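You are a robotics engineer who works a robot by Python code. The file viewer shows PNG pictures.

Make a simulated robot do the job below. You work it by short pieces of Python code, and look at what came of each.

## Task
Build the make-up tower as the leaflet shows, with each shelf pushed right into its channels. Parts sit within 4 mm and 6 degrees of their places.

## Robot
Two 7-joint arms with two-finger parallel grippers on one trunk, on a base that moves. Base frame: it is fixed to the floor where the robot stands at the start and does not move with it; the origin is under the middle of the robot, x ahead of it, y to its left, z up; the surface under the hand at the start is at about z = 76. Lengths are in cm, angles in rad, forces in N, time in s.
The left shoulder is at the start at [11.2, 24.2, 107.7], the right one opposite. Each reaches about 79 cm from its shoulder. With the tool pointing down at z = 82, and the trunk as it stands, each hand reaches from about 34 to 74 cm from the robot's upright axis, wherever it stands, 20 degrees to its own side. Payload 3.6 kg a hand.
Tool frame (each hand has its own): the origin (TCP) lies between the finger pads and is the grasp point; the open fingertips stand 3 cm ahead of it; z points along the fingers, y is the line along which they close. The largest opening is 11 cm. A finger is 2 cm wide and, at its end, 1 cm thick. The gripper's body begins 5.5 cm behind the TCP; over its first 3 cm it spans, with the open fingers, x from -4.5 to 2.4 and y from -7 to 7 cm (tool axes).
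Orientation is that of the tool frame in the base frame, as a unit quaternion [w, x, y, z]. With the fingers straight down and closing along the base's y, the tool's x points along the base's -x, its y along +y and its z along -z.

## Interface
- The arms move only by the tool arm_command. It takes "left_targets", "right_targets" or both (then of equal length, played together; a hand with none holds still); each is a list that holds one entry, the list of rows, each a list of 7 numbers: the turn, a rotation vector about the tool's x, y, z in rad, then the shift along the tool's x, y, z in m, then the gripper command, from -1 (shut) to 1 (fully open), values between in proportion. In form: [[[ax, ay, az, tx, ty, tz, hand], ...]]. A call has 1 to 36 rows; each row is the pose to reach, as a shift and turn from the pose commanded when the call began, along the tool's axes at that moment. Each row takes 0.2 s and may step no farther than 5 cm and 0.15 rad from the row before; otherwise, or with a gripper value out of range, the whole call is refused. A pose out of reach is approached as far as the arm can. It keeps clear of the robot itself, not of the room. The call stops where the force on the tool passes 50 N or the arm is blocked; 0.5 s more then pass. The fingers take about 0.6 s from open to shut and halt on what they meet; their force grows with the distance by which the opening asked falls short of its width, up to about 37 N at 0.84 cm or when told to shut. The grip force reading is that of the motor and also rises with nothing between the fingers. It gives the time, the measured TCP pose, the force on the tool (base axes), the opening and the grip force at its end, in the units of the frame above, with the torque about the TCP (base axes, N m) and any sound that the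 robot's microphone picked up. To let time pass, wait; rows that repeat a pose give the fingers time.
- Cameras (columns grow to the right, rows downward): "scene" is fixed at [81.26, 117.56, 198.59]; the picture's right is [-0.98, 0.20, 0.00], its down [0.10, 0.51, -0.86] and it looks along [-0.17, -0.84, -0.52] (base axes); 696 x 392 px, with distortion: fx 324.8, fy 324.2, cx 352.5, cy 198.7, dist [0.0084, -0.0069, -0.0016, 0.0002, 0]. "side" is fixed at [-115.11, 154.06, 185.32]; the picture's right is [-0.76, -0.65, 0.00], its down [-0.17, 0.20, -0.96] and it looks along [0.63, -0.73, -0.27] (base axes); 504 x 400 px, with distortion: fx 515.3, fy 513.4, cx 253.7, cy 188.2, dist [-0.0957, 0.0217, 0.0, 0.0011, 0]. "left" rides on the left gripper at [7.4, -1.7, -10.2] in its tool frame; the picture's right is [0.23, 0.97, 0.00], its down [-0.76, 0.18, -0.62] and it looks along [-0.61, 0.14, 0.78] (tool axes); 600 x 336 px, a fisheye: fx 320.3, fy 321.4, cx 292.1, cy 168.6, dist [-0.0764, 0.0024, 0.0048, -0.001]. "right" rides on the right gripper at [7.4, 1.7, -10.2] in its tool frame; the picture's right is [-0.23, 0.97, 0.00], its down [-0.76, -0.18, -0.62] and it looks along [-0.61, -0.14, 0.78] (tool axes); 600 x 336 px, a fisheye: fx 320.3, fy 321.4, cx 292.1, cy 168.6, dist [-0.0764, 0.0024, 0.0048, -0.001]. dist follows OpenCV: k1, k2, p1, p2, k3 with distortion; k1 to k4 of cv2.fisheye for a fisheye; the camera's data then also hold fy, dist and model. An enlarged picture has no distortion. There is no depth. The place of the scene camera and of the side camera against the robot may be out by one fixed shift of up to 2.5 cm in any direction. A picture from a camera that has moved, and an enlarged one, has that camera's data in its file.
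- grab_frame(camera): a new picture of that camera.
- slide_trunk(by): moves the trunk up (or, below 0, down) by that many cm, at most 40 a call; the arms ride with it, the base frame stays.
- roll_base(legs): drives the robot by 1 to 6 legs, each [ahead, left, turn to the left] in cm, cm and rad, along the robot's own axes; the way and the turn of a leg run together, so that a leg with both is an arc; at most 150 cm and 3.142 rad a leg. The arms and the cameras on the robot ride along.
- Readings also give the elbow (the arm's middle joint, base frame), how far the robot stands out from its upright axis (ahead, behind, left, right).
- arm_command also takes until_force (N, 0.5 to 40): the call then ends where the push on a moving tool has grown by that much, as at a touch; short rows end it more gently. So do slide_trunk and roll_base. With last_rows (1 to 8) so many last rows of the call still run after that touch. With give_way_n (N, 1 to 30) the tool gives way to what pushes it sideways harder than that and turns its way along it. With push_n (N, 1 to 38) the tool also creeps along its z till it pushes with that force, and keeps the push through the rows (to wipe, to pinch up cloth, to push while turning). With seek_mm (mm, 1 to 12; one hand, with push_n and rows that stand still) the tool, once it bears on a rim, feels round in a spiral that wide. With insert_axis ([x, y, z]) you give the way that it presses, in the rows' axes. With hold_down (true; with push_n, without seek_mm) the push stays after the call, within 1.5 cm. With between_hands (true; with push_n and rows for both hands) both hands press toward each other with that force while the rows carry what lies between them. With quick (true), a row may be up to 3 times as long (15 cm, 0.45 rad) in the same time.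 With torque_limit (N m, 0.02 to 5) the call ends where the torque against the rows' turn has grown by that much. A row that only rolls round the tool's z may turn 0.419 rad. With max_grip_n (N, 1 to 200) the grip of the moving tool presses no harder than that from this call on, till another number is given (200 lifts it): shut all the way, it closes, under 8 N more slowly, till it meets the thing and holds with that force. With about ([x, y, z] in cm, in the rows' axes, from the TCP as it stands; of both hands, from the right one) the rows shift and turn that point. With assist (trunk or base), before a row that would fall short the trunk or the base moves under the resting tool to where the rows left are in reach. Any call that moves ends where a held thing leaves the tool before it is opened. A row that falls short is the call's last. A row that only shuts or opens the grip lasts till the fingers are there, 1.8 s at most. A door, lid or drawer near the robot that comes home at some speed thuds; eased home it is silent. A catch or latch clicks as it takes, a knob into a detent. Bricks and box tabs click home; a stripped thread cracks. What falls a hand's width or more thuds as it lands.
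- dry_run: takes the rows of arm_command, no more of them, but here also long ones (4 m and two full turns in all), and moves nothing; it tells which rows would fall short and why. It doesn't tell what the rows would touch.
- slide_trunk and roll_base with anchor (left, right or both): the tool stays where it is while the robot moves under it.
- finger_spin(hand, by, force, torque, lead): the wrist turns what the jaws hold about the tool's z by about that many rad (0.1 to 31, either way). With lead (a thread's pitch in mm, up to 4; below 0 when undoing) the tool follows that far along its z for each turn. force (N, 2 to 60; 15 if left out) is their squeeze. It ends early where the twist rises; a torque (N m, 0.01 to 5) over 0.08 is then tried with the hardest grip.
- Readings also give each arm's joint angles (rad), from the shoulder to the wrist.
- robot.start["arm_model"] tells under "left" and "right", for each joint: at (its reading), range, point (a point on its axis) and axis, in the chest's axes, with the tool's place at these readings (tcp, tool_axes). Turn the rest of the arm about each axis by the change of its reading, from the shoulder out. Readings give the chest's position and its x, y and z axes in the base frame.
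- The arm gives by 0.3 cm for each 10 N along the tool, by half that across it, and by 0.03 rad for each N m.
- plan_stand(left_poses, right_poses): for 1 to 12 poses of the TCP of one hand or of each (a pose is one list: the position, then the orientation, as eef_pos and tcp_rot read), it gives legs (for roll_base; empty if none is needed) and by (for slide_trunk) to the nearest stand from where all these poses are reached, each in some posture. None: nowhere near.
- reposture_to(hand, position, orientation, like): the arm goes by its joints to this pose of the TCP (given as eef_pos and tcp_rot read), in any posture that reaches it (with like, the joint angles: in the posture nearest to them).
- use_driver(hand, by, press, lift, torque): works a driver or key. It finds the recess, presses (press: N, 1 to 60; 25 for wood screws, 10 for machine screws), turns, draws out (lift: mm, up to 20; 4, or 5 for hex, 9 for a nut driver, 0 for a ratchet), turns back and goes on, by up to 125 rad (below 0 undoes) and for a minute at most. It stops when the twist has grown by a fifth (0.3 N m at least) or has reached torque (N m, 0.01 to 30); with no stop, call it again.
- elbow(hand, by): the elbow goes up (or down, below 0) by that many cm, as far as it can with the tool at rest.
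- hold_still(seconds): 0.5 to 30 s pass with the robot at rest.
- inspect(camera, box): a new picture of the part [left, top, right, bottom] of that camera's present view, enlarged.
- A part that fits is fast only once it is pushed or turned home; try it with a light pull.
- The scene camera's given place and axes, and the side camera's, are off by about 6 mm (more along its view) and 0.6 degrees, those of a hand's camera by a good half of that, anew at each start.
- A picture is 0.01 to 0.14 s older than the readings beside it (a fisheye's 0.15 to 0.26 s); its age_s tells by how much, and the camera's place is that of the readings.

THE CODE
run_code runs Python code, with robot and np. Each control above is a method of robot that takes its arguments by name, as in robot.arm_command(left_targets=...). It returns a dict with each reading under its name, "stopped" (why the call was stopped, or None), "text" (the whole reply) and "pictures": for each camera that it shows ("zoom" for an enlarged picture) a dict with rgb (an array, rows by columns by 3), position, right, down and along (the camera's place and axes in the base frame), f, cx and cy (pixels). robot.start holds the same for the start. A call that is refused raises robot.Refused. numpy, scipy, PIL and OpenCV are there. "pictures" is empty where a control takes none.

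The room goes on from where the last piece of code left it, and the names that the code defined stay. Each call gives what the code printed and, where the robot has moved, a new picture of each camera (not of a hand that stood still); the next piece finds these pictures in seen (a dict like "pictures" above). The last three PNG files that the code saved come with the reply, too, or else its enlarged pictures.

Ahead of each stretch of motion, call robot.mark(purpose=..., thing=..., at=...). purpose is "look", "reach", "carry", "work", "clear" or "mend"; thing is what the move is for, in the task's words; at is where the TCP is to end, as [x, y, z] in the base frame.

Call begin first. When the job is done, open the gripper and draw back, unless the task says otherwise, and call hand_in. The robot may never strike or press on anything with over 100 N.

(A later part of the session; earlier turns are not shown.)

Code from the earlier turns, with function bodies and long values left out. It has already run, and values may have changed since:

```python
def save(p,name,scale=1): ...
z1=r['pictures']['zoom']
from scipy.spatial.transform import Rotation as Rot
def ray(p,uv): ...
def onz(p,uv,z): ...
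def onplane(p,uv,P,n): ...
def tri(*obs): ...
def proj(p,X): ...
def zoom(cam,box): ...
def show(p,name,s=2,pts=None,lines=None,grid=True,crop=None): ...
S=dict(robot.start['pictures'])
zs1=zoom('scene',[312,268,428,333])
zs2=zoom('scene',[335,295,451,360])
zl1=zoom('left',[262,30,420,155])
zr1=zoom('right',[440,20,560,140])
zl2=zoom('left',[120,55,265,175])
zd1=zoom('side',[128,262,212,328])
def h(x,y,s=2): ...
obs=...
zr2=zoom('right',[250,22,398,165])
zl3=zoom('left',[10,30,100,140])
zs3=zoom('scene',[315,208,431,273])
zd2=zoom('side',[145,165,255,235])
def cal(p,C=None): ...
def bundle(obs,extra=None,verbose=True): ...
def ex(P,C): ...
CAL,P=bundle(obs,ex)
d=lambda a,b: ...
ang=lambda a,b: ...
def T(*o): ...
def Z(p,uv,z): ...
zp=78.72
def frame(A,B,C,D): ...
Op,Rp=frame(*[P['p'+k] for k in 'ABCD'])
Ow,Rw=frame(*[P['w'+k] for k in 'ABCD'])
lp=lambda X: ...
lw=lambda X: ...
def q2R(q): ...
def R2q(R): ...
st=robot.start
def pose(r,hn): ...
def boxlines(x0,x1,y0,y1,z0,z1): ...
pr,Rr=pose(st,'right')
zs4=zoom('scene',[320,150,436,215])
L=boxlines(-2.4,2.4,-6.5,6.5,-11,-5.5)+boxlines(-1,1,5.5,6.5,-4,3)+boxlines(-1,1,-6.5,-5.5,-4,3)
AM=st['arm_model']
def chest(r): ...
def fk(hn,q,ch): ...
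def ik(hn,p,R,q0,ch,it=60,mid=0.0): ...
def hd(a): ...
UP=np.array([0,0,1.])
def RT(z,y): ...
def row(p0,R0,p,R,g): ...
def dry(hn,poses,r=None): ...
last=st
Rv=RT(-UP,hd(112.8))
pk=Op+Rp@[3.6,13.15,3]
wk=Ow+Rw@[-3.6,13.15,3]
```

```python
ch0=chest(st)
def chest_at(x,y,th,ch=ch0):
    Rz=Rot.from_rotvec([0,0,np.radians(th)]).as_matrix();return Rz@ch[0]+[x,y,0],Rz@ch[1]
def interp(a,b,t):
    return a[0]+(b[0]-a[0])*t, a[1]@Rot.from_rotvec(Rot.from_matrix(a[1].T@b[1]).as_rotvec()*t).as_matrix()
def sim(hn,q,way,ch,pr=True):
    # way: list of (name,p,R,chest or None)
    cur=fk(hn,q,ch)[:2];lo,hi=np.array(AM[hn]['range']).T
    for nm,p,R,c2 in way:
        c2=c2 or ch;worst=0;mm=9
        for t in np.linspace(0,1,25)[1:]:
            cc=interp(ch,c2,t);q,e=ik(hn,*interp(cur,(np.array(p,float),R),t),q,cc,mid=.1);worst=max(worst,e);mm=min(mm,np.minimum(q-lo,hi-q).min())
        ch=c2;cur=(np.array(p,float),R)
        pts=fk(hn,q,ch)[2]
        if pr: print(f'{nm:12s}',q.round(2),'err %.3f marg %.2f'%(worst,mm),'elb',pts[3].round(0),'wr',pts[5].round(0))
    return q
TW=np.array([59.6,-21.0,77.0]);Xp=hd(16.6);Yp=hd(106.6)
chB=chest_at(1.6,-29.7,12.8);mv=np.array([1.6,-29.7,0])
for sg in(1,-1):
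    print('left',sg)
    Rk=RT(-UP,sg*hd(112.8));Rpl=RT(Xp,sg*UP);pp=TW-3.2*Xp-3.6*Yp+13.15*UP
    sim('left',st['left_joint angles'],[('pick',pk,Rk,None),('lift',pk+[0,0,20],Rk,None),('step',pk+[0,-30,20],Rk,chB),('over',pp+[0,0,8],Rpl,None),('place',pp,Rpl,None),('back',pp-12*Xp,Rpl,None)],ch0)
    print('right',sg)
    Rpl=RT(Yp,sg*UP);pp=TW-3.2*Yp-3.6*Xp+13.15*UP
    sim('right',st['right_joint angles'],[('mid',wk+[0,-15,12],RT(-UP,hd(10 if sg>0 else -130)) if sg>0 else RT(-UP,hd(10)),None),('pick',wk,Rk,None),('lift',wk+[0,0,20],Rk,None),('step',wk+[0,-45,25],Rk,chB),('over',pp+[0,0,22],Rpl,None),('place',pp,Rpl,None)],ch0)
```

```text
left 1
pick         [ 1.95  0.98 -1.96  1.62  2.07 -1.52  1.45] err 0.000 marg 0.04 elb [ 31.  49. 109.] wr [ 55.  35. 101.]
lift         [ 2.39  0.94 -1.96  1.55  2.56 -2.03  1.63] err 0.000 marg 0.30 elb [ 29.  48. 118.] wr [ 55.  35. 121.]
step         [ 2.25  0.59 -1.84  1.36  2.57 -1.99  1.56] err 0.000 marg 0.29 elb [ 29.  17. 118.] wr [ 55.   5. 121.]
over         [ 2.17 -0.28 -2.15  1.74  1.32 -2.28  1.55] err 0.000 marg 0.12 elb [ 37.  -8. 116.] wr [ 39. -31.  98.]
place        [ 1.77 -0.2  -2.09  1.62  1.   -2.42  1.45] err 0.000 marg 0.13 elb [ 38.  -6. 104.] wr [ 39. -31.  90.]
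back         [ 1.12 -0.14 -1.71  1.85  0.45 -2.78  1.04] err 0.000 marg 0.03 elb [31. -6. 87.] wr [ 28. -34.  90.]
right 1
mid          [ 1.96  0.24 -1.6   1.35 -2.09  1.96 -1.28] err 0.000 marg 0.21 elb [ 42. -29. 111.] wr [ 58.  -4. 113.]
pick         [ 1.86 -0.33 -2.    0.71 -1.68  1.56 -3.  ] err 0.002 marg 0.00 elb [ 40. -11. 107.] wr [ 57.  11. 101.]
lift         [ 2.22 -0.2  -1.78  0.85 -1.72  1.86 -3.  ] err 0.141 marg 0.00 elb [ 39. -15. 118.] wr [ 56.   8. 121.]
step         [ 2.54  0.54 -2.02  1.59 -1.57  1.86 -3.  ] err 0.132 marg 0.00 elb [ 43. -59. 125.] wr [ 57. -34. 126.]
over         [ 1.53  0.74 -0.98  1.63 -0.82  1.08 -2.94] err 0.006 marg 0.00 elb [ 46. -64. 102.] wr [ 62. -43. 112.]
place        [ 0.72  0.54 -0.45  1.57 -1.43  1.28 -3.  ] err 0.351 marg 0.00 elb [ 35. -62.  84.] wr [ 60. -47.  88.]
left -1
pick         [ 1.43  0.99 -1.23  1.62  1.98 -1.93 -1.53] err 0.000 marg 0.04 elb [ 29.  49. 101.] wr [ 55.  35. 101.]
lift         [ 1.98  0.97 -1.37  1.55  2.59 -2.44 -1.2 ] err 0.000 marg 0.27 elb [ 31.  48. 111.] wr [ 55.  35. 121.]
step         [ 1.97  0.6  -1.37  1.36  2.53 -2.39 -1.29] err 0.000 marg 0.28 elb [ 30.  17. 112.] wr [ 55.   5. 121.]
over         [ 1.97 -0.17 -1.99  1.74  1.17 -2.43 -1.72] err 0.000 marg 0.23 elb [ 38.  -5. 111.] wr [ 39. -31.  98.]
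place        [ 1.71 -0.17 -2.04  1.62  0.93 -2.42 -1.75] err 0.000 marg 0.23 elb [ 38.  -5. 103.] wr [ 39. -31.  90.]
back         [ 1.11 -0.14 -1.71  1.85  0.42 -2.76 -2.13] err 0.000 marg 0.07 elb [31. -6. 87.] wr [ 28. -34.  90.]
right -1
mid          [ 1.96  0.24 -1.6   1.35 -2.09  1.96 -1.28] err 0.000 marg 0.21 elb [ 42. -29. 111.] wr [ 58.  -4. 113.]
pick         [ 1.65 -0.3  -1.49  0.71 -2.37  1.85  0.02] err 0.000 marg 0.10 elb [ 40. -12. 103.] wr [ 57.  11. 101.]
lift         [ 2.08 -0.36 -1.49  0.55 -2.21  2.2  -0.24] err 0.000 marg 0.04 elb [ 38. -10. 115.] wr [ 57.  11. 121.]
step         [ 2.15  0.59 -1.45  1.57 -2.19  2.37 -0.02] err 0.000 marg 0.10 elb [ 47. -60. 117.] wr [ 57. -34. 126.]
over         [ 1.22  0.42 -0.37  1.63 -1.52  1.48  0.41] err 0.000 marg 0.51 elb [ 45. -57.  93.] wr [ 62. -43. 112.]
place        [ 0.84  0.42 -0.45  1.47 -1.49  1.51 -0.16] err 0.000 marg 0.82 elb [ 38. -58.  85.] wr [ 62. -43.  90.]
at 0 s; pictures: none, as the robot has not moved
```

```python
print('leaflet bottom corner',T((zr1,h(720,940)),(zs1,h(170,648))))
G={'left':1.0,'right':1.0}
def gw(w): return float(np.clip(w/5.5-1,-1,1))
def curve(p0,R0,way,rnd=4.0):
    ps=[p0]+[np.array(w[0],float) for w in way];Rs=[R0]+[w[1] for w in way]
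    P_=[];Q_=[]
    for i in range(len(ps)-1):
        L=max(np.linalg.norm(ps[i+1]-ps[i]),np.linalg.norm(Rot.from_matrix(Rs[i].T@Rs[i+1]).as_rotvec())*25,1e-3)
        n=max(2,int(L/0.05))
        rv=Rot.from_matrix(Rs[i].T@Rs[i+1]).as_rotvec();t=np.arange(n)/n
        P_.append(ps[i]+np.outer(t,ps[i+1]-ps[i]));Q_.append((Rot.from_matrix(Rs[i])*Rot.from_rotvec(np.outer(t,rv))).as_quat())
    P_=np.vstack(P_+[ps[-1]]);Q_=np.vstack(Q_+[Rot.from_matrix(Rs[-1]).as_quat()])
    for i in range(1,len(Q_)):
        if Q_[i]@Q_[i-1]<0:Q_[i]*=-1
    A=np.c_[P_,Q_];k=int(rnd/0.05)
    if k>1 and len(way)>1:
        cs=np.vstack([np.zeros(7),np.cumsum(A,0)]);N=len(A);B=A.copy()
        for i in range(N):
            m=min(k,i,N-1-i);B[i]=(cs[i+m+1]-cs[i-m])/(2*m+1)
        A=B
    return A
def prof(n,ramp=.3):
    t=(np.arange(n)+.5)/n;v=np.minimum(1,np.minimum(t,1-t)/ramp+.08);s=np.cumsum(v);return s/s[-1]
def rows_for(hn,way,n,g=None,rnd=4.0,ramp=.3,gspan=(0,.7)):
    p0,R0=pose(last,hn);A=curve(p0,R0,way,rnd);out=[]
    g1=G[hn] if g is None else g
    for j,s in enumerate(prof(n,ramp)):
        x=s*(len(A)-1);i=min(int(x),len(A)-2);a=A[i]+(A[i+1]-A[i])*(x-i)
        f=np.clip(((j+1)/n-gspan[0])/(gspan[1]-gspan[0]),0,1)
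        out.append(row(p0,R0,a[:3],Rot.from_quat(a[3:]).as_matrix(),G[hn]+(g1-G[hn])*f))
    return out
def steps(rows):
    a=np.vstack([np.zeros(7),rows]);d=np.linalg.norm(np.diff(a[:,3:6],axis=0),axis=1).max()*100
    Rr=Rot.from_rotvec(a[:,:3]);return d,(Rr[:-1].inv()*Rr[1:]).magnitude().max()
def plan(left=None,right=None,gl=None,gr=None,v=4.0,w=.14,nmin=3,**k):
    for n in range(nmin,37):
        o={}
        if left:o['left_targets']=[rows_for('left',left,n,gl,**k)]
        if right:o['right_targets']=[rows_for('right',right,n,gr,**k)]
        S_=[steps(x[0]) for x in o.values()]
        if all(a<=v and b<=w for a,b in S_): return o
    if all(a<=4.95 and b<=.149 for a,b in S_): return o
    raise ValueError(('too long',S_))
def brief(r):
    print('t',r['time_s'],'stopped',r['stopped'])
    for hn in('left','right'):
        print(hn,r[hn+'_eef_pos'],r[hn+'_tcp_rot'],'F',r[hn+'_wrist_force'],'T',r[hn+'_torque'],'w',r[hn+'_gripper_width'],'gf',r[hn+'_grasp_force'],'q',r[hn+'_joint angles'],'elb',r[hn+'_elbow'])
    ex_=[l for l in r['text'].split('\n') if not any(l.startswith(k) for k in('time_s','left_eef','left_tcp','left_wrist_force:','left_torque','left_grip','left_grasp','left_joint','left_elbow','right_eef','right_tcp','right_wrist_force:','right_torque','right_grip','right_grasp','right_joint','right_elbow','trunk travel','stands out','chest axes'))]
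    print(' | '.join(ex_))
def run(o,**k):
    global last
    r=robot.arm_command(**o,**k);last=r
    for hn in('left','right'):
        if hn+'_targets' in o:G[hn]=o[hn+'_targets'][0][-1][6]
    brief(r);return r
def dr(o): print(len(list(o.values())[0][0]),'rows:',robot.dry_run(**o)['text'])
Rv=RT(-UP,hd(112.8));Rw_=RT(-UP,-hd(112.8))
pk=Op+Rp@[3.6,13.15,2.7];wk=Ow+Rw@[-3.6,13.15,2.7]
o=plan(left=[(pk+[0,0,6],Rv)],right=[(np.array([55,-3,97.]),RT(-UP,hd(0))),(wk+[0,0,6],Rw_)],gl=gw(3.5),gr=gw(3.5),ramp=.2)
dr(o)
print(dry('right',[(np.array([55,-3,97.]),RT(-UP,hd(0))),(wk+[0,0,6],Rw_),(wk,Rw_),(wk+[-2,-3,10],Rw_)]))
for nm,(x,y,th) in {'C':(6,-41,16.6)}.items():
    chB=chest_at(x,y,th)
    for sg in (1,-1):
        Rk=RT(-UP,sg*hd(112.8));Rpl=RT(Xp,sg*UP);pp=TW-3.2*Xp-3.6*Yp+13.15*UP
        sim('left',st['left_joint angles'],[('pick',pk,Rk,None),('lift',pk+[0,0,20],Rk,None),('step',pk+[0,-35,20],Rk,chB),('over',pp+[0,0,8],Rpl,None),('place',pp,Rpl,None),('back',pp-6*Xp+8*UP,Rpl,None)],ch0)
    Rpl=RT(Yp,-UP);pp=TW-3.2*Yp-3.6*Xp+13.15*UP
    sim('right',st['right_joint angles'],[('mid',wk+[0,-15,12],RT(-UP,hd(10)),None),('pick',wk,Rw_,None),('lift',wk+[-2,-10,20],Rw_,None),('step',wk+[0,-60,25],Rw_,chB),('over',pp+[0,0,22],Rpl,None),('place',pp,Rpl,None)],ch0)
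```

```text
leaflet bottom corner (array([72.957, 23.101, 76.851]), array([0.07, 0.07]))
24 rows: every row is in reach
every row is in reach
pick         [ 1.95  0.98 -1.96  1.61  2.06 -1.51  1.45] err 0.000 marg 0.04 elb [ 31.  49. 109.] wr [ 55.  35. 100.]
lift         [ 2.38  0.95 -1.96  1.55  2.55 -2.02  1.63] err 0.000 marg 0.31 elb [ 29.  48. 117.] wr [ 55.  35. 120.]
step         [ 2.26  0.69 -1.84  1.43  2.56 -2.    1.47] err 0.000 marg 0.31 elb [ 28.   9. 118.] wr [ 55.   0. 120.]
over         [ 2.25 -0.06 -2.25  2.1   1.25 -2.35  1.72] err 0.000 marg 0.32 elb [ 39. -10. 119.] wr [ 39. -31.  98.]
place        [ 1.94 -0.04 -2.29  1.98  1.11 -2.51  1.75] err 0.000 marg 0.28 elb [ 41.  -9. 109.] wr [ 39. -31.  90.]
back         [ 2.35 -0.21 -2.25  2.25  1.66 -2.63  2.13] err 0.000 marg 0.04 elb [ 38. -15. 121.] wr [ 34. -33.  98.]
pick         [ 1.43  0.99 -1.23  1.61  1.97 -1.92 -1.54] err 0.000 marg 0.04 elb [ 29.  49. 101.] wr [ 55.  35. 100.]
lift         [ 1.97  0.97 -1.37  1.55  2.58 -2.43 -1.21] err 0.000 marg 0.28 elb [ 31.  48. 111.] wr [ 55.  35. 120.]
step         [ 1.95  0.69 -1.35  1.43  2.54 -2.41 -1.37] err 0.000 marg 0.28 elb [ 29.  10. 111.] wr [ 55.   0. 120.]
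over         [ 2.    0.1  -2.05  2.1   1.1  -2.5  -1.64] err 0.000 marg 0.24 elb [ 39.  -5. 112.] wr [ 39. -31.  98.]
place        [ 1.84  0.04 -2.19  1.98  0.98 -2.52 -1.53] err 0.000 marg 0.34 elb [ 40.  -7. 106.] wr [ 39. -31.  90.]
back         [ 1.44  0.18 -1.64  2.25  0.81 -2.84 -2.02] err 0.000 marg 0.01 elb [37. -4. 95.] wr [ 34. -33.  98.]
mid          [ 1.95  0.24 -1.6   1.35 -2.1   1.95 -1.28] err 0.000 marg 0.21 elb [ 42. -29. 111.] wr [ 58.  -4. 112.]
pick         [ 1.64 -0.3  -1.49  0.7  -2.37  1.84  0.02] err 0.000 marg 0.10 elb [ 40. -12. 102.] wr [ 57.  11. 100.]
lift         [ 2.03  0.09 -1.43  1.23 -2.23  2.23 -0.02] err 0.000 marg 0.13 elb [ 42. -24. 114.] wr [ 55.   1. 120.]
step         [ 2.14  0.85 -1.38  1.89 -2.17  2.44  0.07] err 0.000 marg 0.42 elb [ 50. -75. 115.] wr [ 57. -49. 125.]
over         [ 1.2   0.27 -0.46  1.75 -1.72  1.28  0.65] err 0.000 marg 0.46 elb [ 51. -60.  92.] wr [ 62. -43. 112.]
place        [ 0.79  0.28 -0.52  1.6  -1.61  1.25  0.05] err 0.000 marg 0.67 elb [ 43. -63.  83.] wr [ 62. -43.  90.]
at 0 s; pictures: scene, side
```

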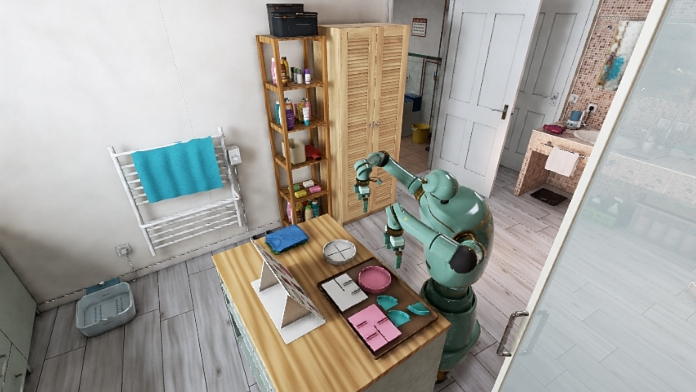

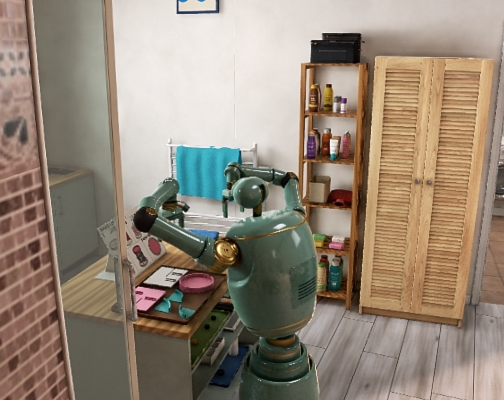

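```python
robot.mark(purpose='reach',thing='pink panel and white panel, by their channel rails',at=list(map(float,pk+[0,0,6])))
r=run(o)
```

```text
t 5.9 stopped None
left [54.95, 35.21, 87.63] [0.001, -0.198, 0.98, -0.001] F [-0.3, 0.9, 0.5] T [-0.01, -0.04, -0.01] w 3.52 gf 0.1 q [2.07, 1.009, -1.936, 1.649, 2.192, -1.676, 1.515] elb [29.81, 49.23, 111.08]
right [57.47, 10.46, 87.42] [0.002, 0.98, 0.197, -0.003] F [-0.8, 0.2, 0.4] T [0.02, -0.01, 0.05] w 3.49 gf 0.0 q [1.778, -0.278, -1.503, 0.77, -2.302, 1.95, 0.014] elb [40.26, -13.05, 106.16]
left joints allow a turn about the tool's z of: [4.712, -1.745] | right joints allow a turn about the tool's z of: [3.142, -2.967] | robot x, y, heading: [0.13, -0.38, 0.001] | chest position: [9.38, 0.01, 108.1]
at 6 s; pictures: scene, right, left, side
```

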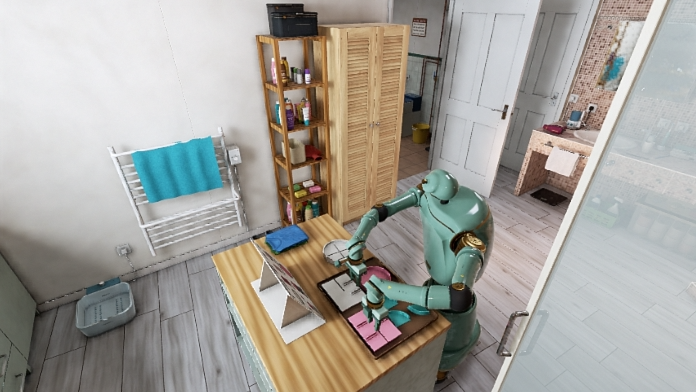

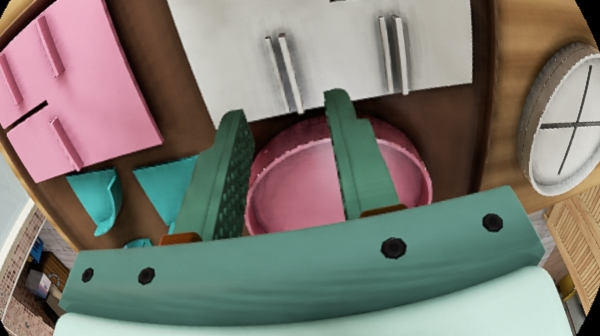

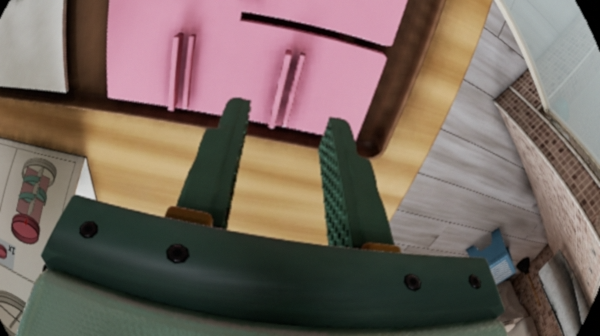

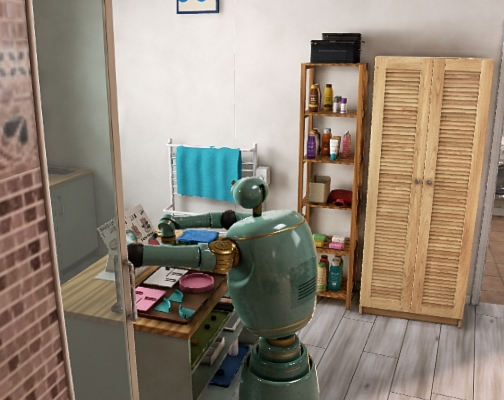

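```python
_zoom=zoom
def zoom(cam,box):
    p=_zoom(cam,box);p['cam']=cam;p['last']=last;return p
z=zoom('side',[110,196,180,256]); show(z,'a.png',s=2.5)
zl4=zoom('left',[90,0,400,150]); show(cal(zl4),'b.png',pts=[P[k] for k in P]); print(zl4['f'])
zr4=zoom('right',[170,0,480,140]); show(cal(zr4),'c.png',pts=[P[k] for k in P]); print(zr4['f'])
```

```text
457.1
469.2
at 6 s; pictures: a.png, b.png, c.png
```

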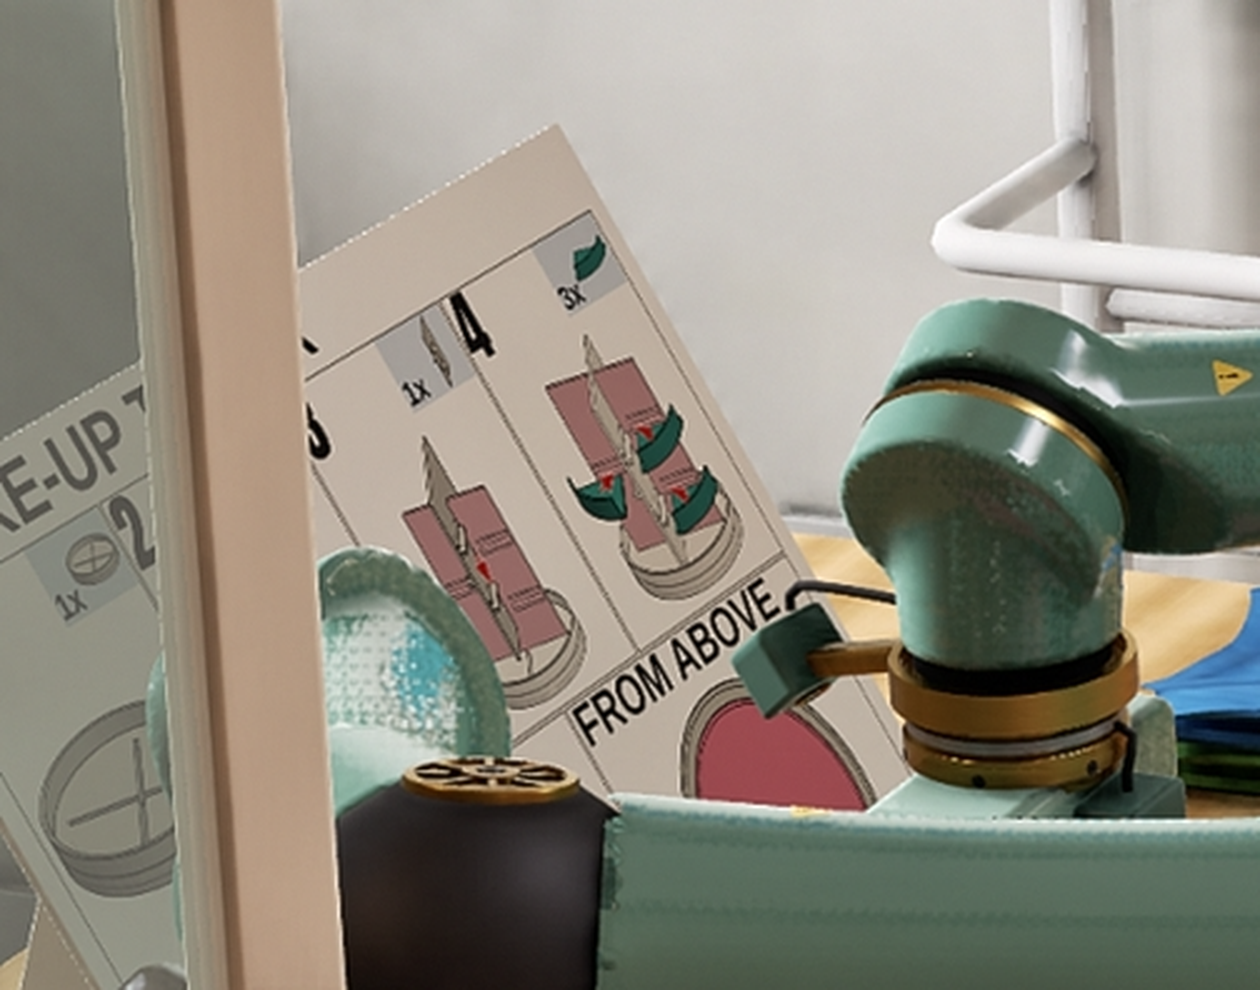

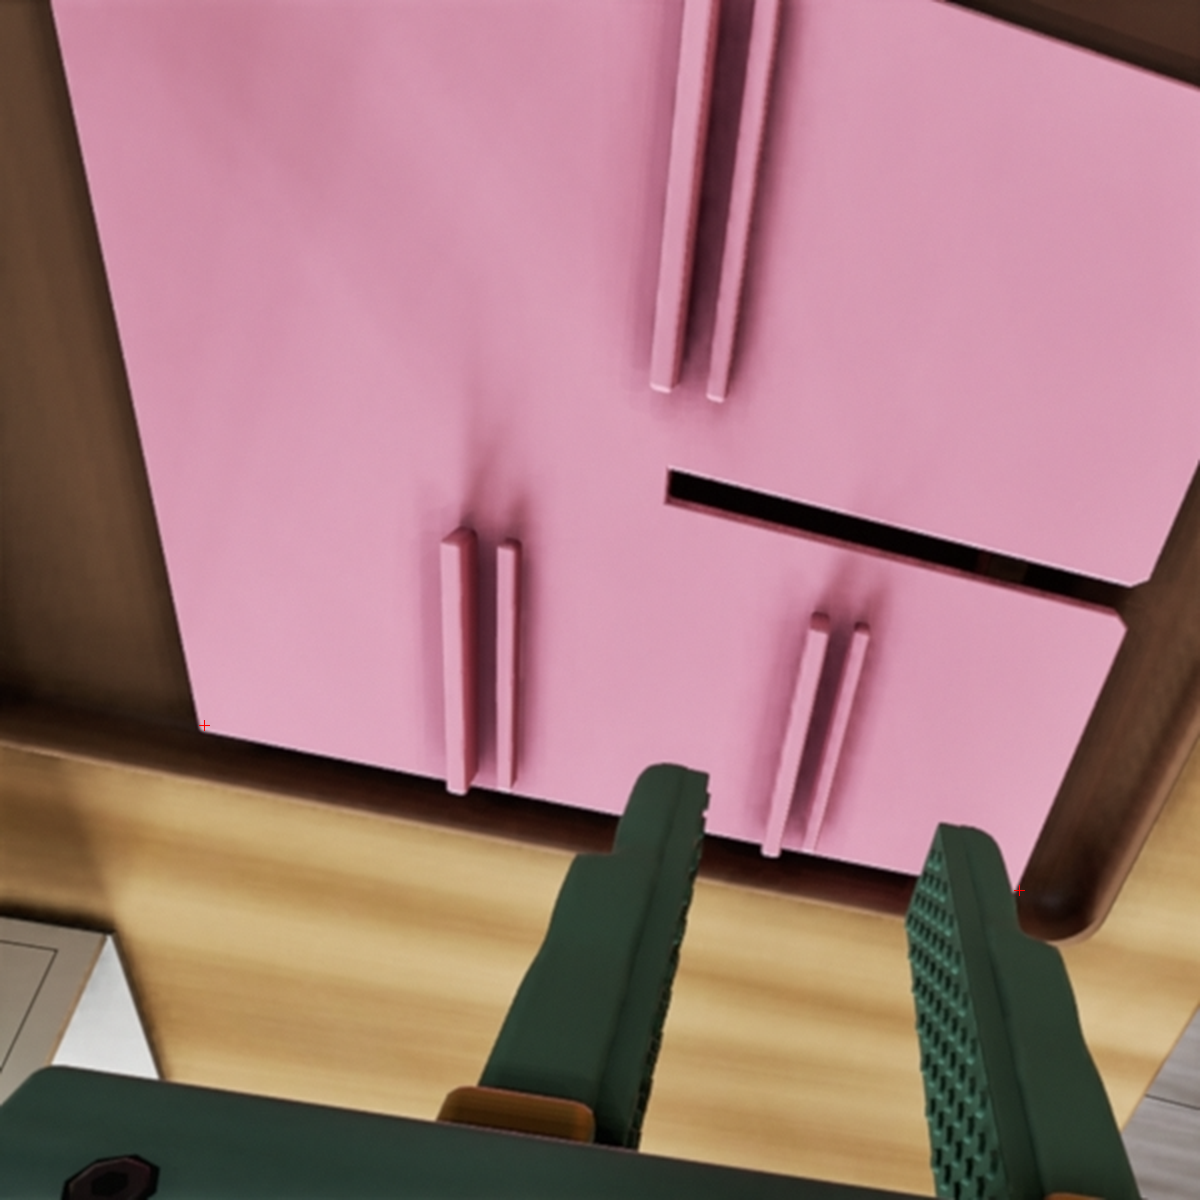

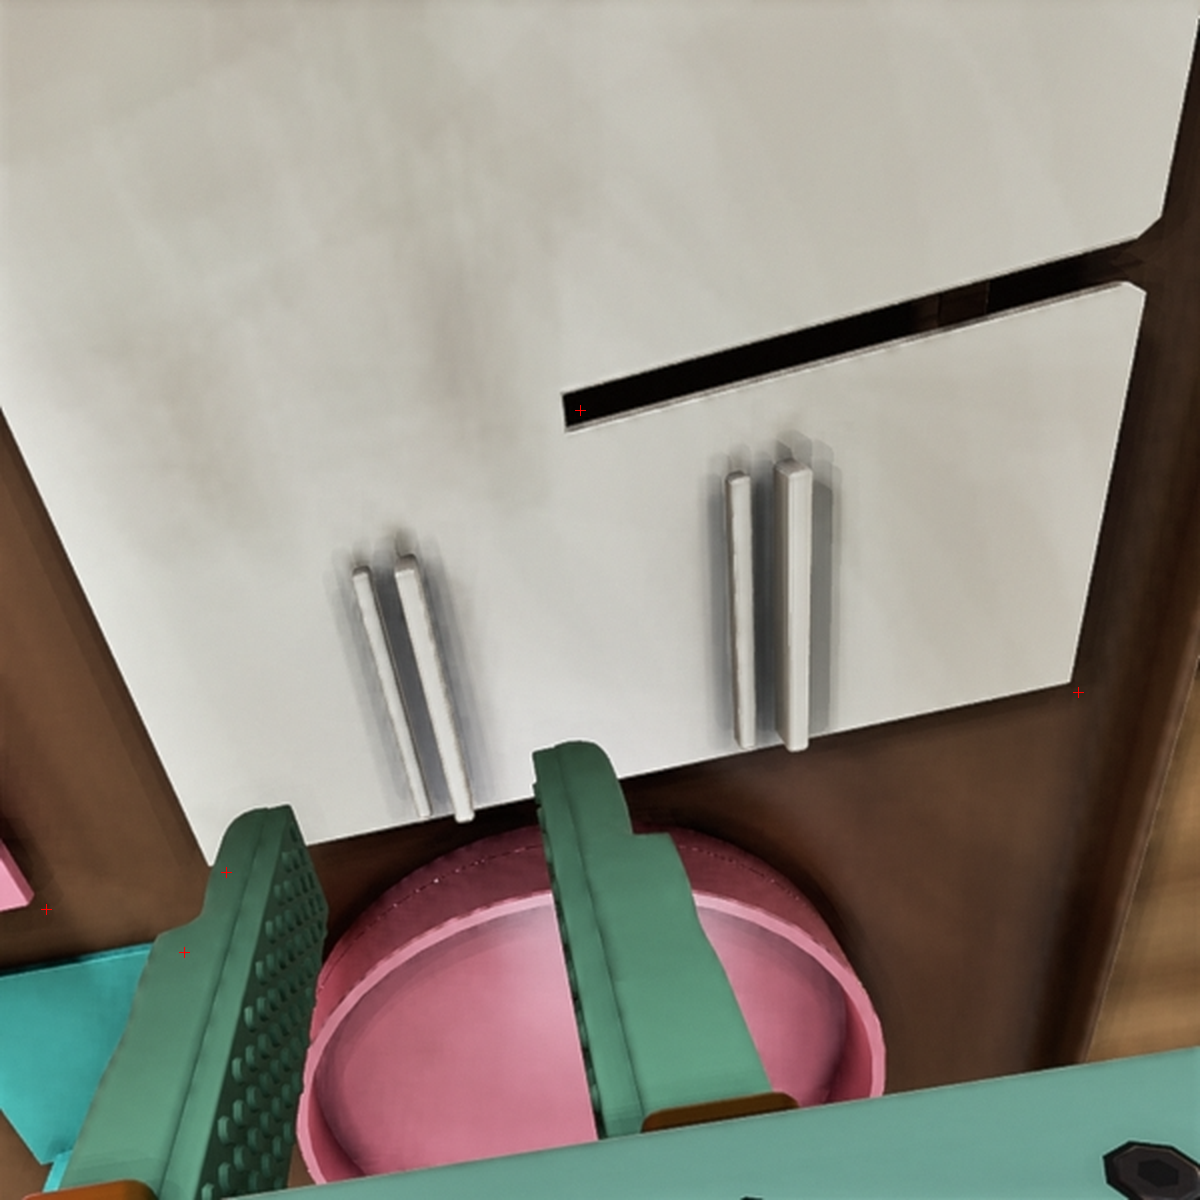

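```python
obs['pB'].append((zl4,h(200,731)))
obs['pS1']=[(zl4,h(668,467)),(zl1,h(570,675))]
obs['pS2']=[(zl4,h(664,502)),(zl1,h(571,701))]
obs['pM1']=[(zl4,h(1149,580)),(zl1,h(1041,591))]
obs['pM2']=[(zl4,h(1126,629)),(zl1,h(1036,641))]
obs['pr1']=[(zl4,h(770,855)),(zl1,h(744,965)),(zs2,h(370,511))]
obs['pr2']=[(zl4,h(456,793)),(zl1,h(432,1008)),(zs2,h(254,367))]
obs['pr3']=[(zl4,h(660,389)),(zl1,h(562,636)),(zs2,h(502,322))]
obs['wS'].append((zr4,h(561,393)))
obs['wA'].append((zr4,h(1071,682)))
obs['pA'].append((zr4,h(27,905)))
obs['wr1']=[(zr4,h(465,820)),(zl2,h(680,399)),(zr1,h(519,521)),(zs1,h(574,235))]
obs['wr2']=[(zr4,h(797,749)),(zr1,h(254,670)),(zs1,h(476,129))]
obs['lf']=[(zl4,h(108,934)),(zr1,h(720,940)),(zs1,h(170,648))]
for z in (zl1,zl2,zl3,zr1,zr2,S['left'],S['right']): z['last']=st
tips=[(zl4,h(708,774),1,-1),(zl4,h(940,824),1,1),(zl4,h(907,918),-1,1),(zl2,h(519,452),1,-1),(zl2,h(524,712),-1,-1),(zl1,h(968,941),1,1),(zl1,h(861,1148),-1,1),
(zr4,h(290,805),1,-1),(zr4,h(327,915),-1,-1),(zr4,h(533,753),1,1),(S['right'],h(341,255),1,-1),(S['right'],h(369,312),-1,-1),(S['right'],h(812,153),1,1)]
def tipres(C,zt=3.0,dy=0.0):
    out=[]
    for p,uv,sx,sy in tips:
        hn=p['cam'];pp,R=pose(p['last'],hn);X=pp+R@[sx*1.0,sy*(p['last'][hn+'_gripper_width']/2+dy),zt]
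        o_,d_=ray(cal(p,C),uv);e=(X-o_)-d_*((X-o_)@d_);out.append(e@R)
    return np.array(out)
def ex2(P,C):
    zz=np.array([P[k][2] for k in['pA','pB','pC','pD','wA','wB','wC','wD','pS1','pS2','pM1','pM2','wS']]); zb=np.array([P[k][2] for k in['bN','bF','bR','bL','bC']])
    return list((zz-zz.mean())/0.03)+list((zb-zb.mean())/0.03)
CAL,P=bundle(obs,ex2)
print(tipres(CAL).round(2))
```

```text
left [ 0.001 -0.005  0.002  0.218  0.033 -0.07 ]
right [-0.002  0.006  0.006  0.174  0.227  0.24 ]
scene [-0.004  0.009 -0.001 -0.175  0.578  0.898]
side [-0.     0.006  0.    -0.166  0.005 -0.157]
pA [50.4   19.003 78.816] [0.6 0.8 0.6 0.1 0.4]
pB [63.625 24.515 78.825] [0.1 0.2 0.9 0.3 0.6]
pC [56.3   41.982 78.825] [0.1 0.2]
pD [43.123 36.457 78.816] [0.1 0.6 0.4]
wA [59.429 -2.704 78.827] [0.5 0.3 0.2 0.4 0.5]
wB [72.632  2.835 78.822] [0.2 0.5 0.3]
wC [65.384 20.248 78.82 ] [1.1 0.4 1.  0.3]
wD [52.154 14.723 78.801] [1.4 1.4 0.6 0.5]
wS [62.651  8.904 78.818] [0.7 0.2 0.4 0.4 0.4]
s1a [48.592 15.957 77.514] [0.8 0.4 0.7 0.4]
bN [ 52.804 -22.807  77.977] [0.4 0.6 0.7]
bF [ 66.622 -18.744  77.977] [0.4 0.3 0.6]
bR [ 61.802 -27.741  77.968] [0.1 0.5 0.5]
bL [ 57.65  -13.861  77.97 ] [0.1 0.3]
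bC [ 59.629 -20.722  77.918] [1.  2.1 0.2]
pS1 [53.113 30.333 78.825] [0.3 0.4]
pS2 [53.67  30.556 78.821] [0.1 0.1]
pM1 [49.264 39.037 78.811] [0.7 0.7]
pM2 [50.223 39.397 78.824] [0.7 0.8]
pr1 [58.438 36.14  79.797] [0.3 0.1 0.2]
pr2 [61.137 29.707 79.784] [0.4 0.4 0.2]
pr3 [51.96  29.658 79.793] [0.5 0.2 0.7]
wr1 [54.814  9.163 79.737] [0.4 1.3 1.6 1. ]
wr2 [57.45   2.699 79.694] [0.4 0.9 1.7]
lf [73.114 23.227 76.988] [0.3 0.5 0.7]
[[ 0.29  0.22  0.15]
 [ 0.31 -0.03  0.17]
 [ 0.23 -0.02  0.16]
 [ 0.24  0.16  0.17]
 [ 0.22  0.16  0.2 ]
 [ 0.24 -0.27  0.27]
 [ 0.19 -0.29  0.28]
 [ 0.36  0.25  0.24]
 [ 0.39  0.29  0.33]
 [ 0.41 -0.04  0.19]
 [ 0.06  0.46  0.3 ]
 [-0.08  0.5   0.24]
 [ 0.13 -0.12  0.1 ]]
at 6 s; pictures: none, as the robot has not moved
```

```python
Op,Rp=frame(*[P['p'+k] for k in 'ABCD']);Ow,Rw=frame(*[P['w'+k] for k in 'ABCD'])
print(np.degrees(np.arctan2(Rp[1,1],Rp[0,1])),np.degrees(np.arctan2(Rw[1,1],Rw[0,1])))
print((P['pr1']-Op)@Rp,(P['wr1']-Ow)@Rw)
Rv=RT(-UP,Rp[:,1]);Rw_=RT(-UP,-Rw[:,1])
pk=Op+Rp@[3.6,13.13,0];wk=Ow+Rw@[-3.6,13.13,0];pk[2]=wk[2]=82.1
robot.mark(purpose='reach',thing='pink panel and white panel, by their channel rails',at=list(map(float,pk-[0,0,.6])))
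r=run(plan(left=[(pk,Rv)],right=[(wk,Rw_)],v=1.6))
n=14
def lin(hn,d,n,g=None,R=None):
    p0,R0=pose(last,hn);g=G[hn] if g is None else g
    return [row(p0,R0,*interp((p0,R0),(p0+np.array(d,float),R0 if R is None else R),(i+1)/n),g) for i in range(n)]
dl=pk-[0,0,1.4]-pose(last,'left')[0];dr_=wk-[0,0,1.4]-pose(last,'right')[0]
r=run({'left_targets':[lin('left',dl,n)],'right_targets':[lin('right',dr_,n)]},until_force=2.5)
```

```text
112.69011510800597 112.7134323373458
[ 6.864 12.718  0.972] [-6.833 12.723  0.925]
t 7.2 stopped None
left [55.31, 35.32, 81.74] [0.001, -0.198, 0.98, 0.0] F [0.5, -0.4, 0.2] T [0.0, 0.0, -0.02] w 3.52 gf 0.0 q [1.937, 0.986, -1.932, 1.606, 2.072, -1.541, 1.454] elb [30.88, 48.75, 108.54]
right [57.72, 10.9, 82.11] [0.001, 0.98, 0.197, 0.002] F [-0.2, -0.3, 0.5] T [0.02, -0.02, 0.02] w 3.49 gf 0.0 q [1.676, -0.311, -1.524, 0.695, -2.321, 1.833, 0.035] elb [39.38, -11.72, 103.25]
left joints allow a turn about the tool's z of: [4.538, -1.745] | right joints allow a turn about the tool's z of: [3.142, -3.142] | robot x, y, heading: [0.13, -0.38, 0.001] | chest position: [9.4, 0.02, 108.09]
t 10.0 stopped stopped in row 11 (right hand): the force on the tool changed by as much as was asked; the commanded pose now lies on the row's line, as far along as the tool got
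left [55.35, 35.26, 81.17] [0.001, -0.198, 0.98, -0.001] F [0.1, 0.4, 0.4] T [0.0, -0.01, 0.0] w 3.52 gf 0.1 q [1.922, 0.984, -1.932, 1.606, 2.056, -1.524, 1.452] elb [30.84, 48.49, 108.57]
right [57.6, 10.82, 81.24] [0.0, 0.98, 0.197, 0.003] F [0.5, 0.4, -0.3] T [-0.03, 0.03, 0.02] w 3.49 gf 0.1 q [1.656, -0.305, -1.529, 0.7, -2.323, 1.813, 0.045] elb [39.56, -12.22, 103.0]
left joints allow a turn about the tool's z of: [4.538, -1.745] | right joints allow a turn about the tool's z of: [3.142, -3.142] | robot x, y, heading: [0.13, -0.38, 0.001] | chest position: [9.39, 0.02, 108.1] | stopped in row 11 (right hand): the force on the tool changed by as much as was asked; the commanded pose now lies on the row's line, as far along as the tool got
at 10 s; pictures: scene, right, left, side
```

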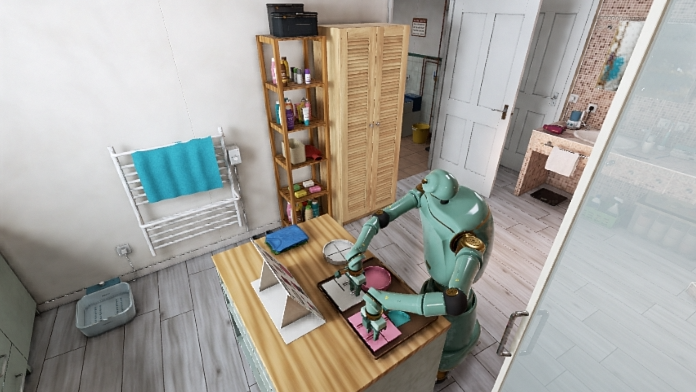

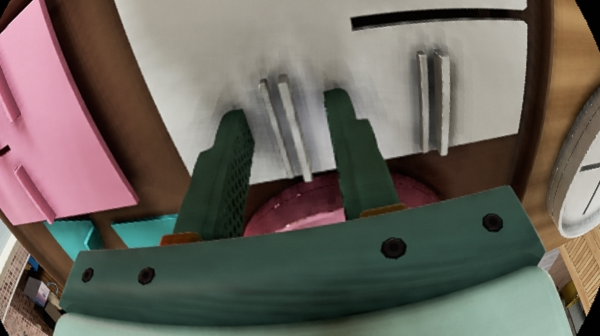

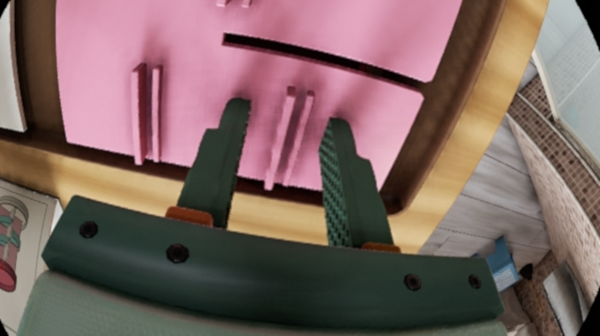

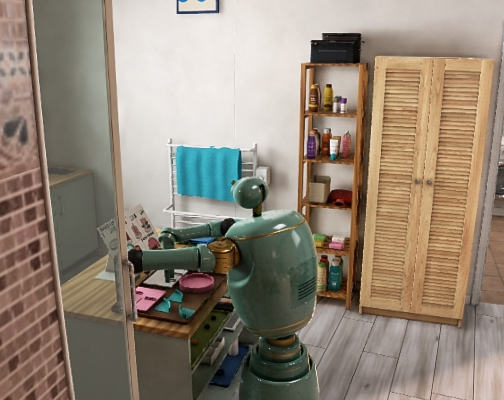

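```python
zl5=zoom('left',[200,50,370,170]); show(cal(zl5),'a.png',pts=[P[k] for k in P])
zr5=zoom('right',[200,50,370,170]); show(cal(zr5),'b.png',pts=[P[k] for k in P])
z=zoom('scene',[320,285,436,350]); show(cal(z),'c.png',s=3,crop=(100,0,500,390))
```

```text
at 10 s; pictures: a.png, b.png, c.png
```

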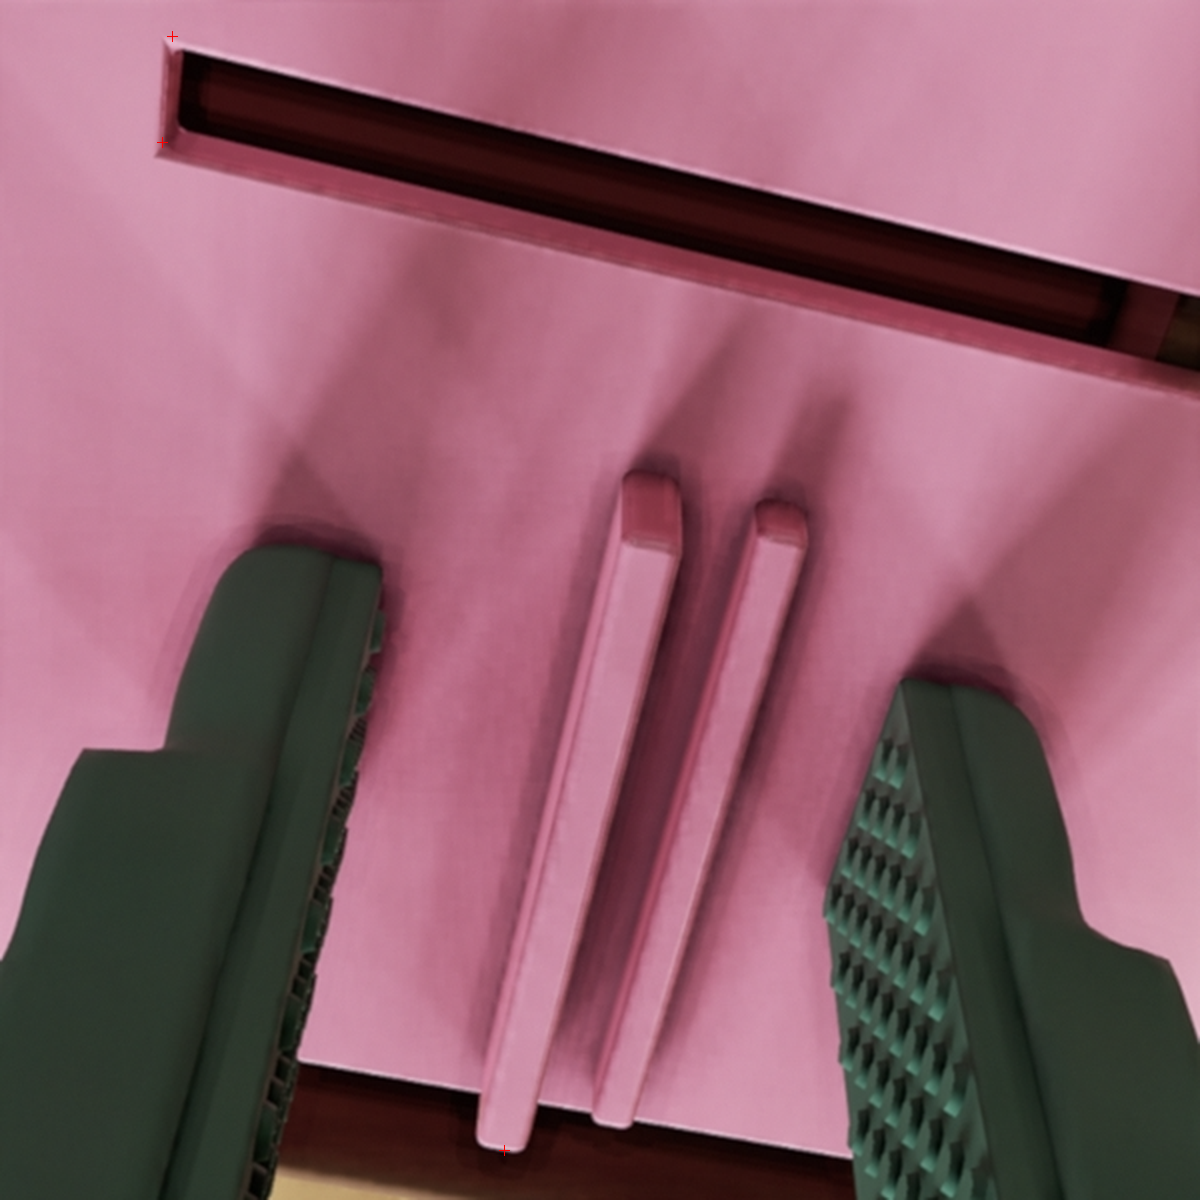

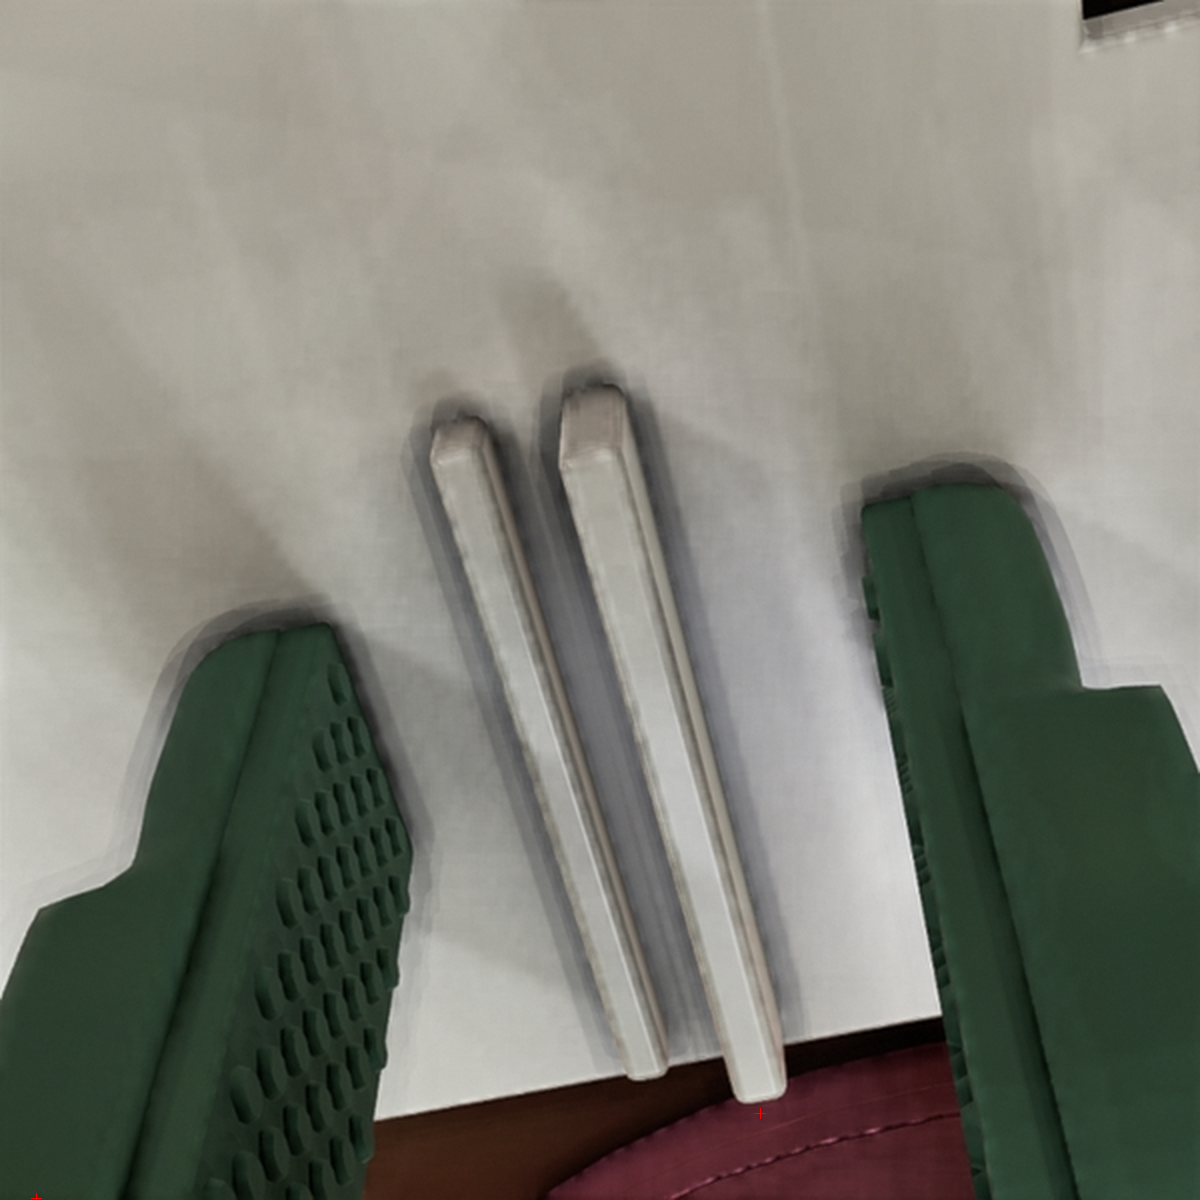

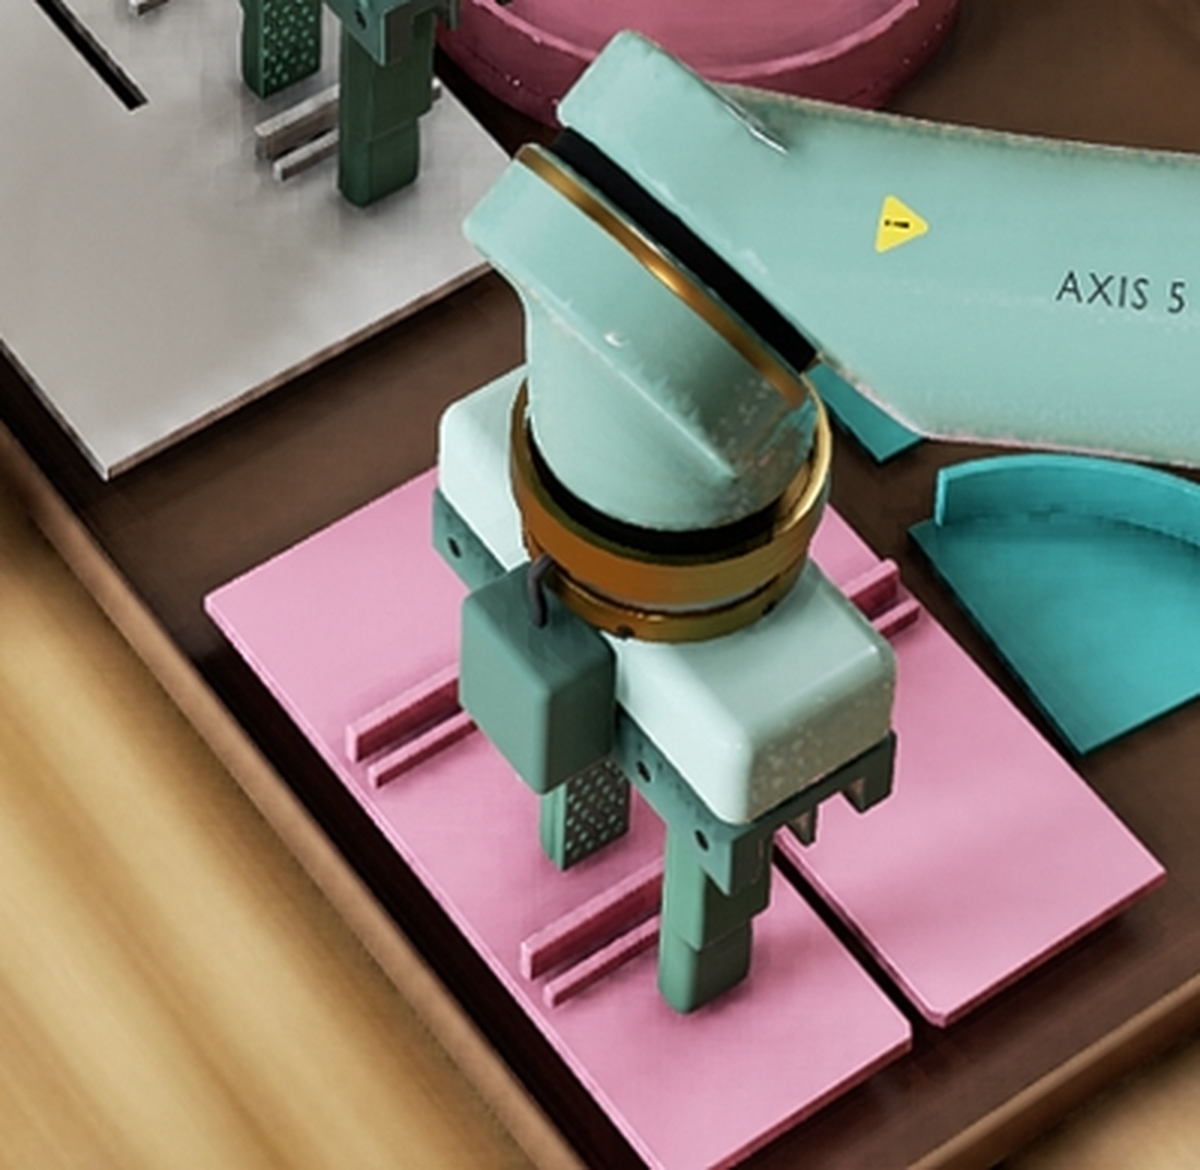

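```python
def hc(x,y,s,crop): u,v=h(x,y,s);return (u+crop[0],v+crop[1])
pl,Rl=pose(last,'left');pr,Rr=pose(last,'right')
for nm,zz,uv,pp,R in [('L-',zl5,h(381,566),pl,Rl),('L+',zl5,h(903,680),pl,Rl),('L+far',zl5,h(826,890),pl,Rl),('R-',zr5,h(330,624),pr,Rr),('R-far',zr5,h(412,853),pr,Rr),('R+',zr5,h(863,507),pr,Rr)]:
    print(nm,(Z(zz,uv,78.82)-pp)@R)
for nm,uv,pp,R in [('L y- inner far',(565,869),pl,Rl),('L y- inner near',(629,831),pl,Rl),('R y+ far',(261,98),pr,Rr),('R y+ near',(320,62),pr,Rr)]:
    print(nm,(Z(z,hc(*uv,3,(100,0)),78.82)-pp)@R)
print([ (Z(z,hc(*uv,3,(100,0)),78.82)) for uv in [(205,600),(1167,870)]],P['pB'],P['pD'])
for nm,zz,uvs,pp,R in [('L',zl5,[(622,478),(807,512)],pl,Rl),('R',zr5,[(432,432),(624,388)],pr,Rr)]:
    print(nm,'rail outer feet',[(Z(zz,h(*uv),78.82)-pp)@R for uv in uvs])
```

```text
L- [ 0.962 -2.037  2.353]
L+ [0.919 1.633 2.345]
L+far [-0.922  1.598  2.348]
R- [ 0.94  -1.613  2.424]
R-far [-0.955 -1.634  2.412]
R+ [0.932 2.012 2.428]
L y- inner far [-0.738 -2.042  2.356]
L y- inner near [ 1.115 -2.013  2.353]
R y+ far [0.722 2.123 2.427]
R y+ near [-1.311  2.286  2.415]
[array([63.628, 24.633, 78.82 ]), array([43.065, 36.468, 78.82 ])] [63.625 24.515 78.825] [43.123 36.457 78.816]
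L rail outer feet [array([ 1.937, -0.593,  2.348]), array([1.979, 0.646, 2.345])]
R rail outer feet [array([ 2.068, -0.551,  2.432]), array([2.062, 0.696, 2.433])]
at 10 s; pictures: none, as the robot has not moved
```

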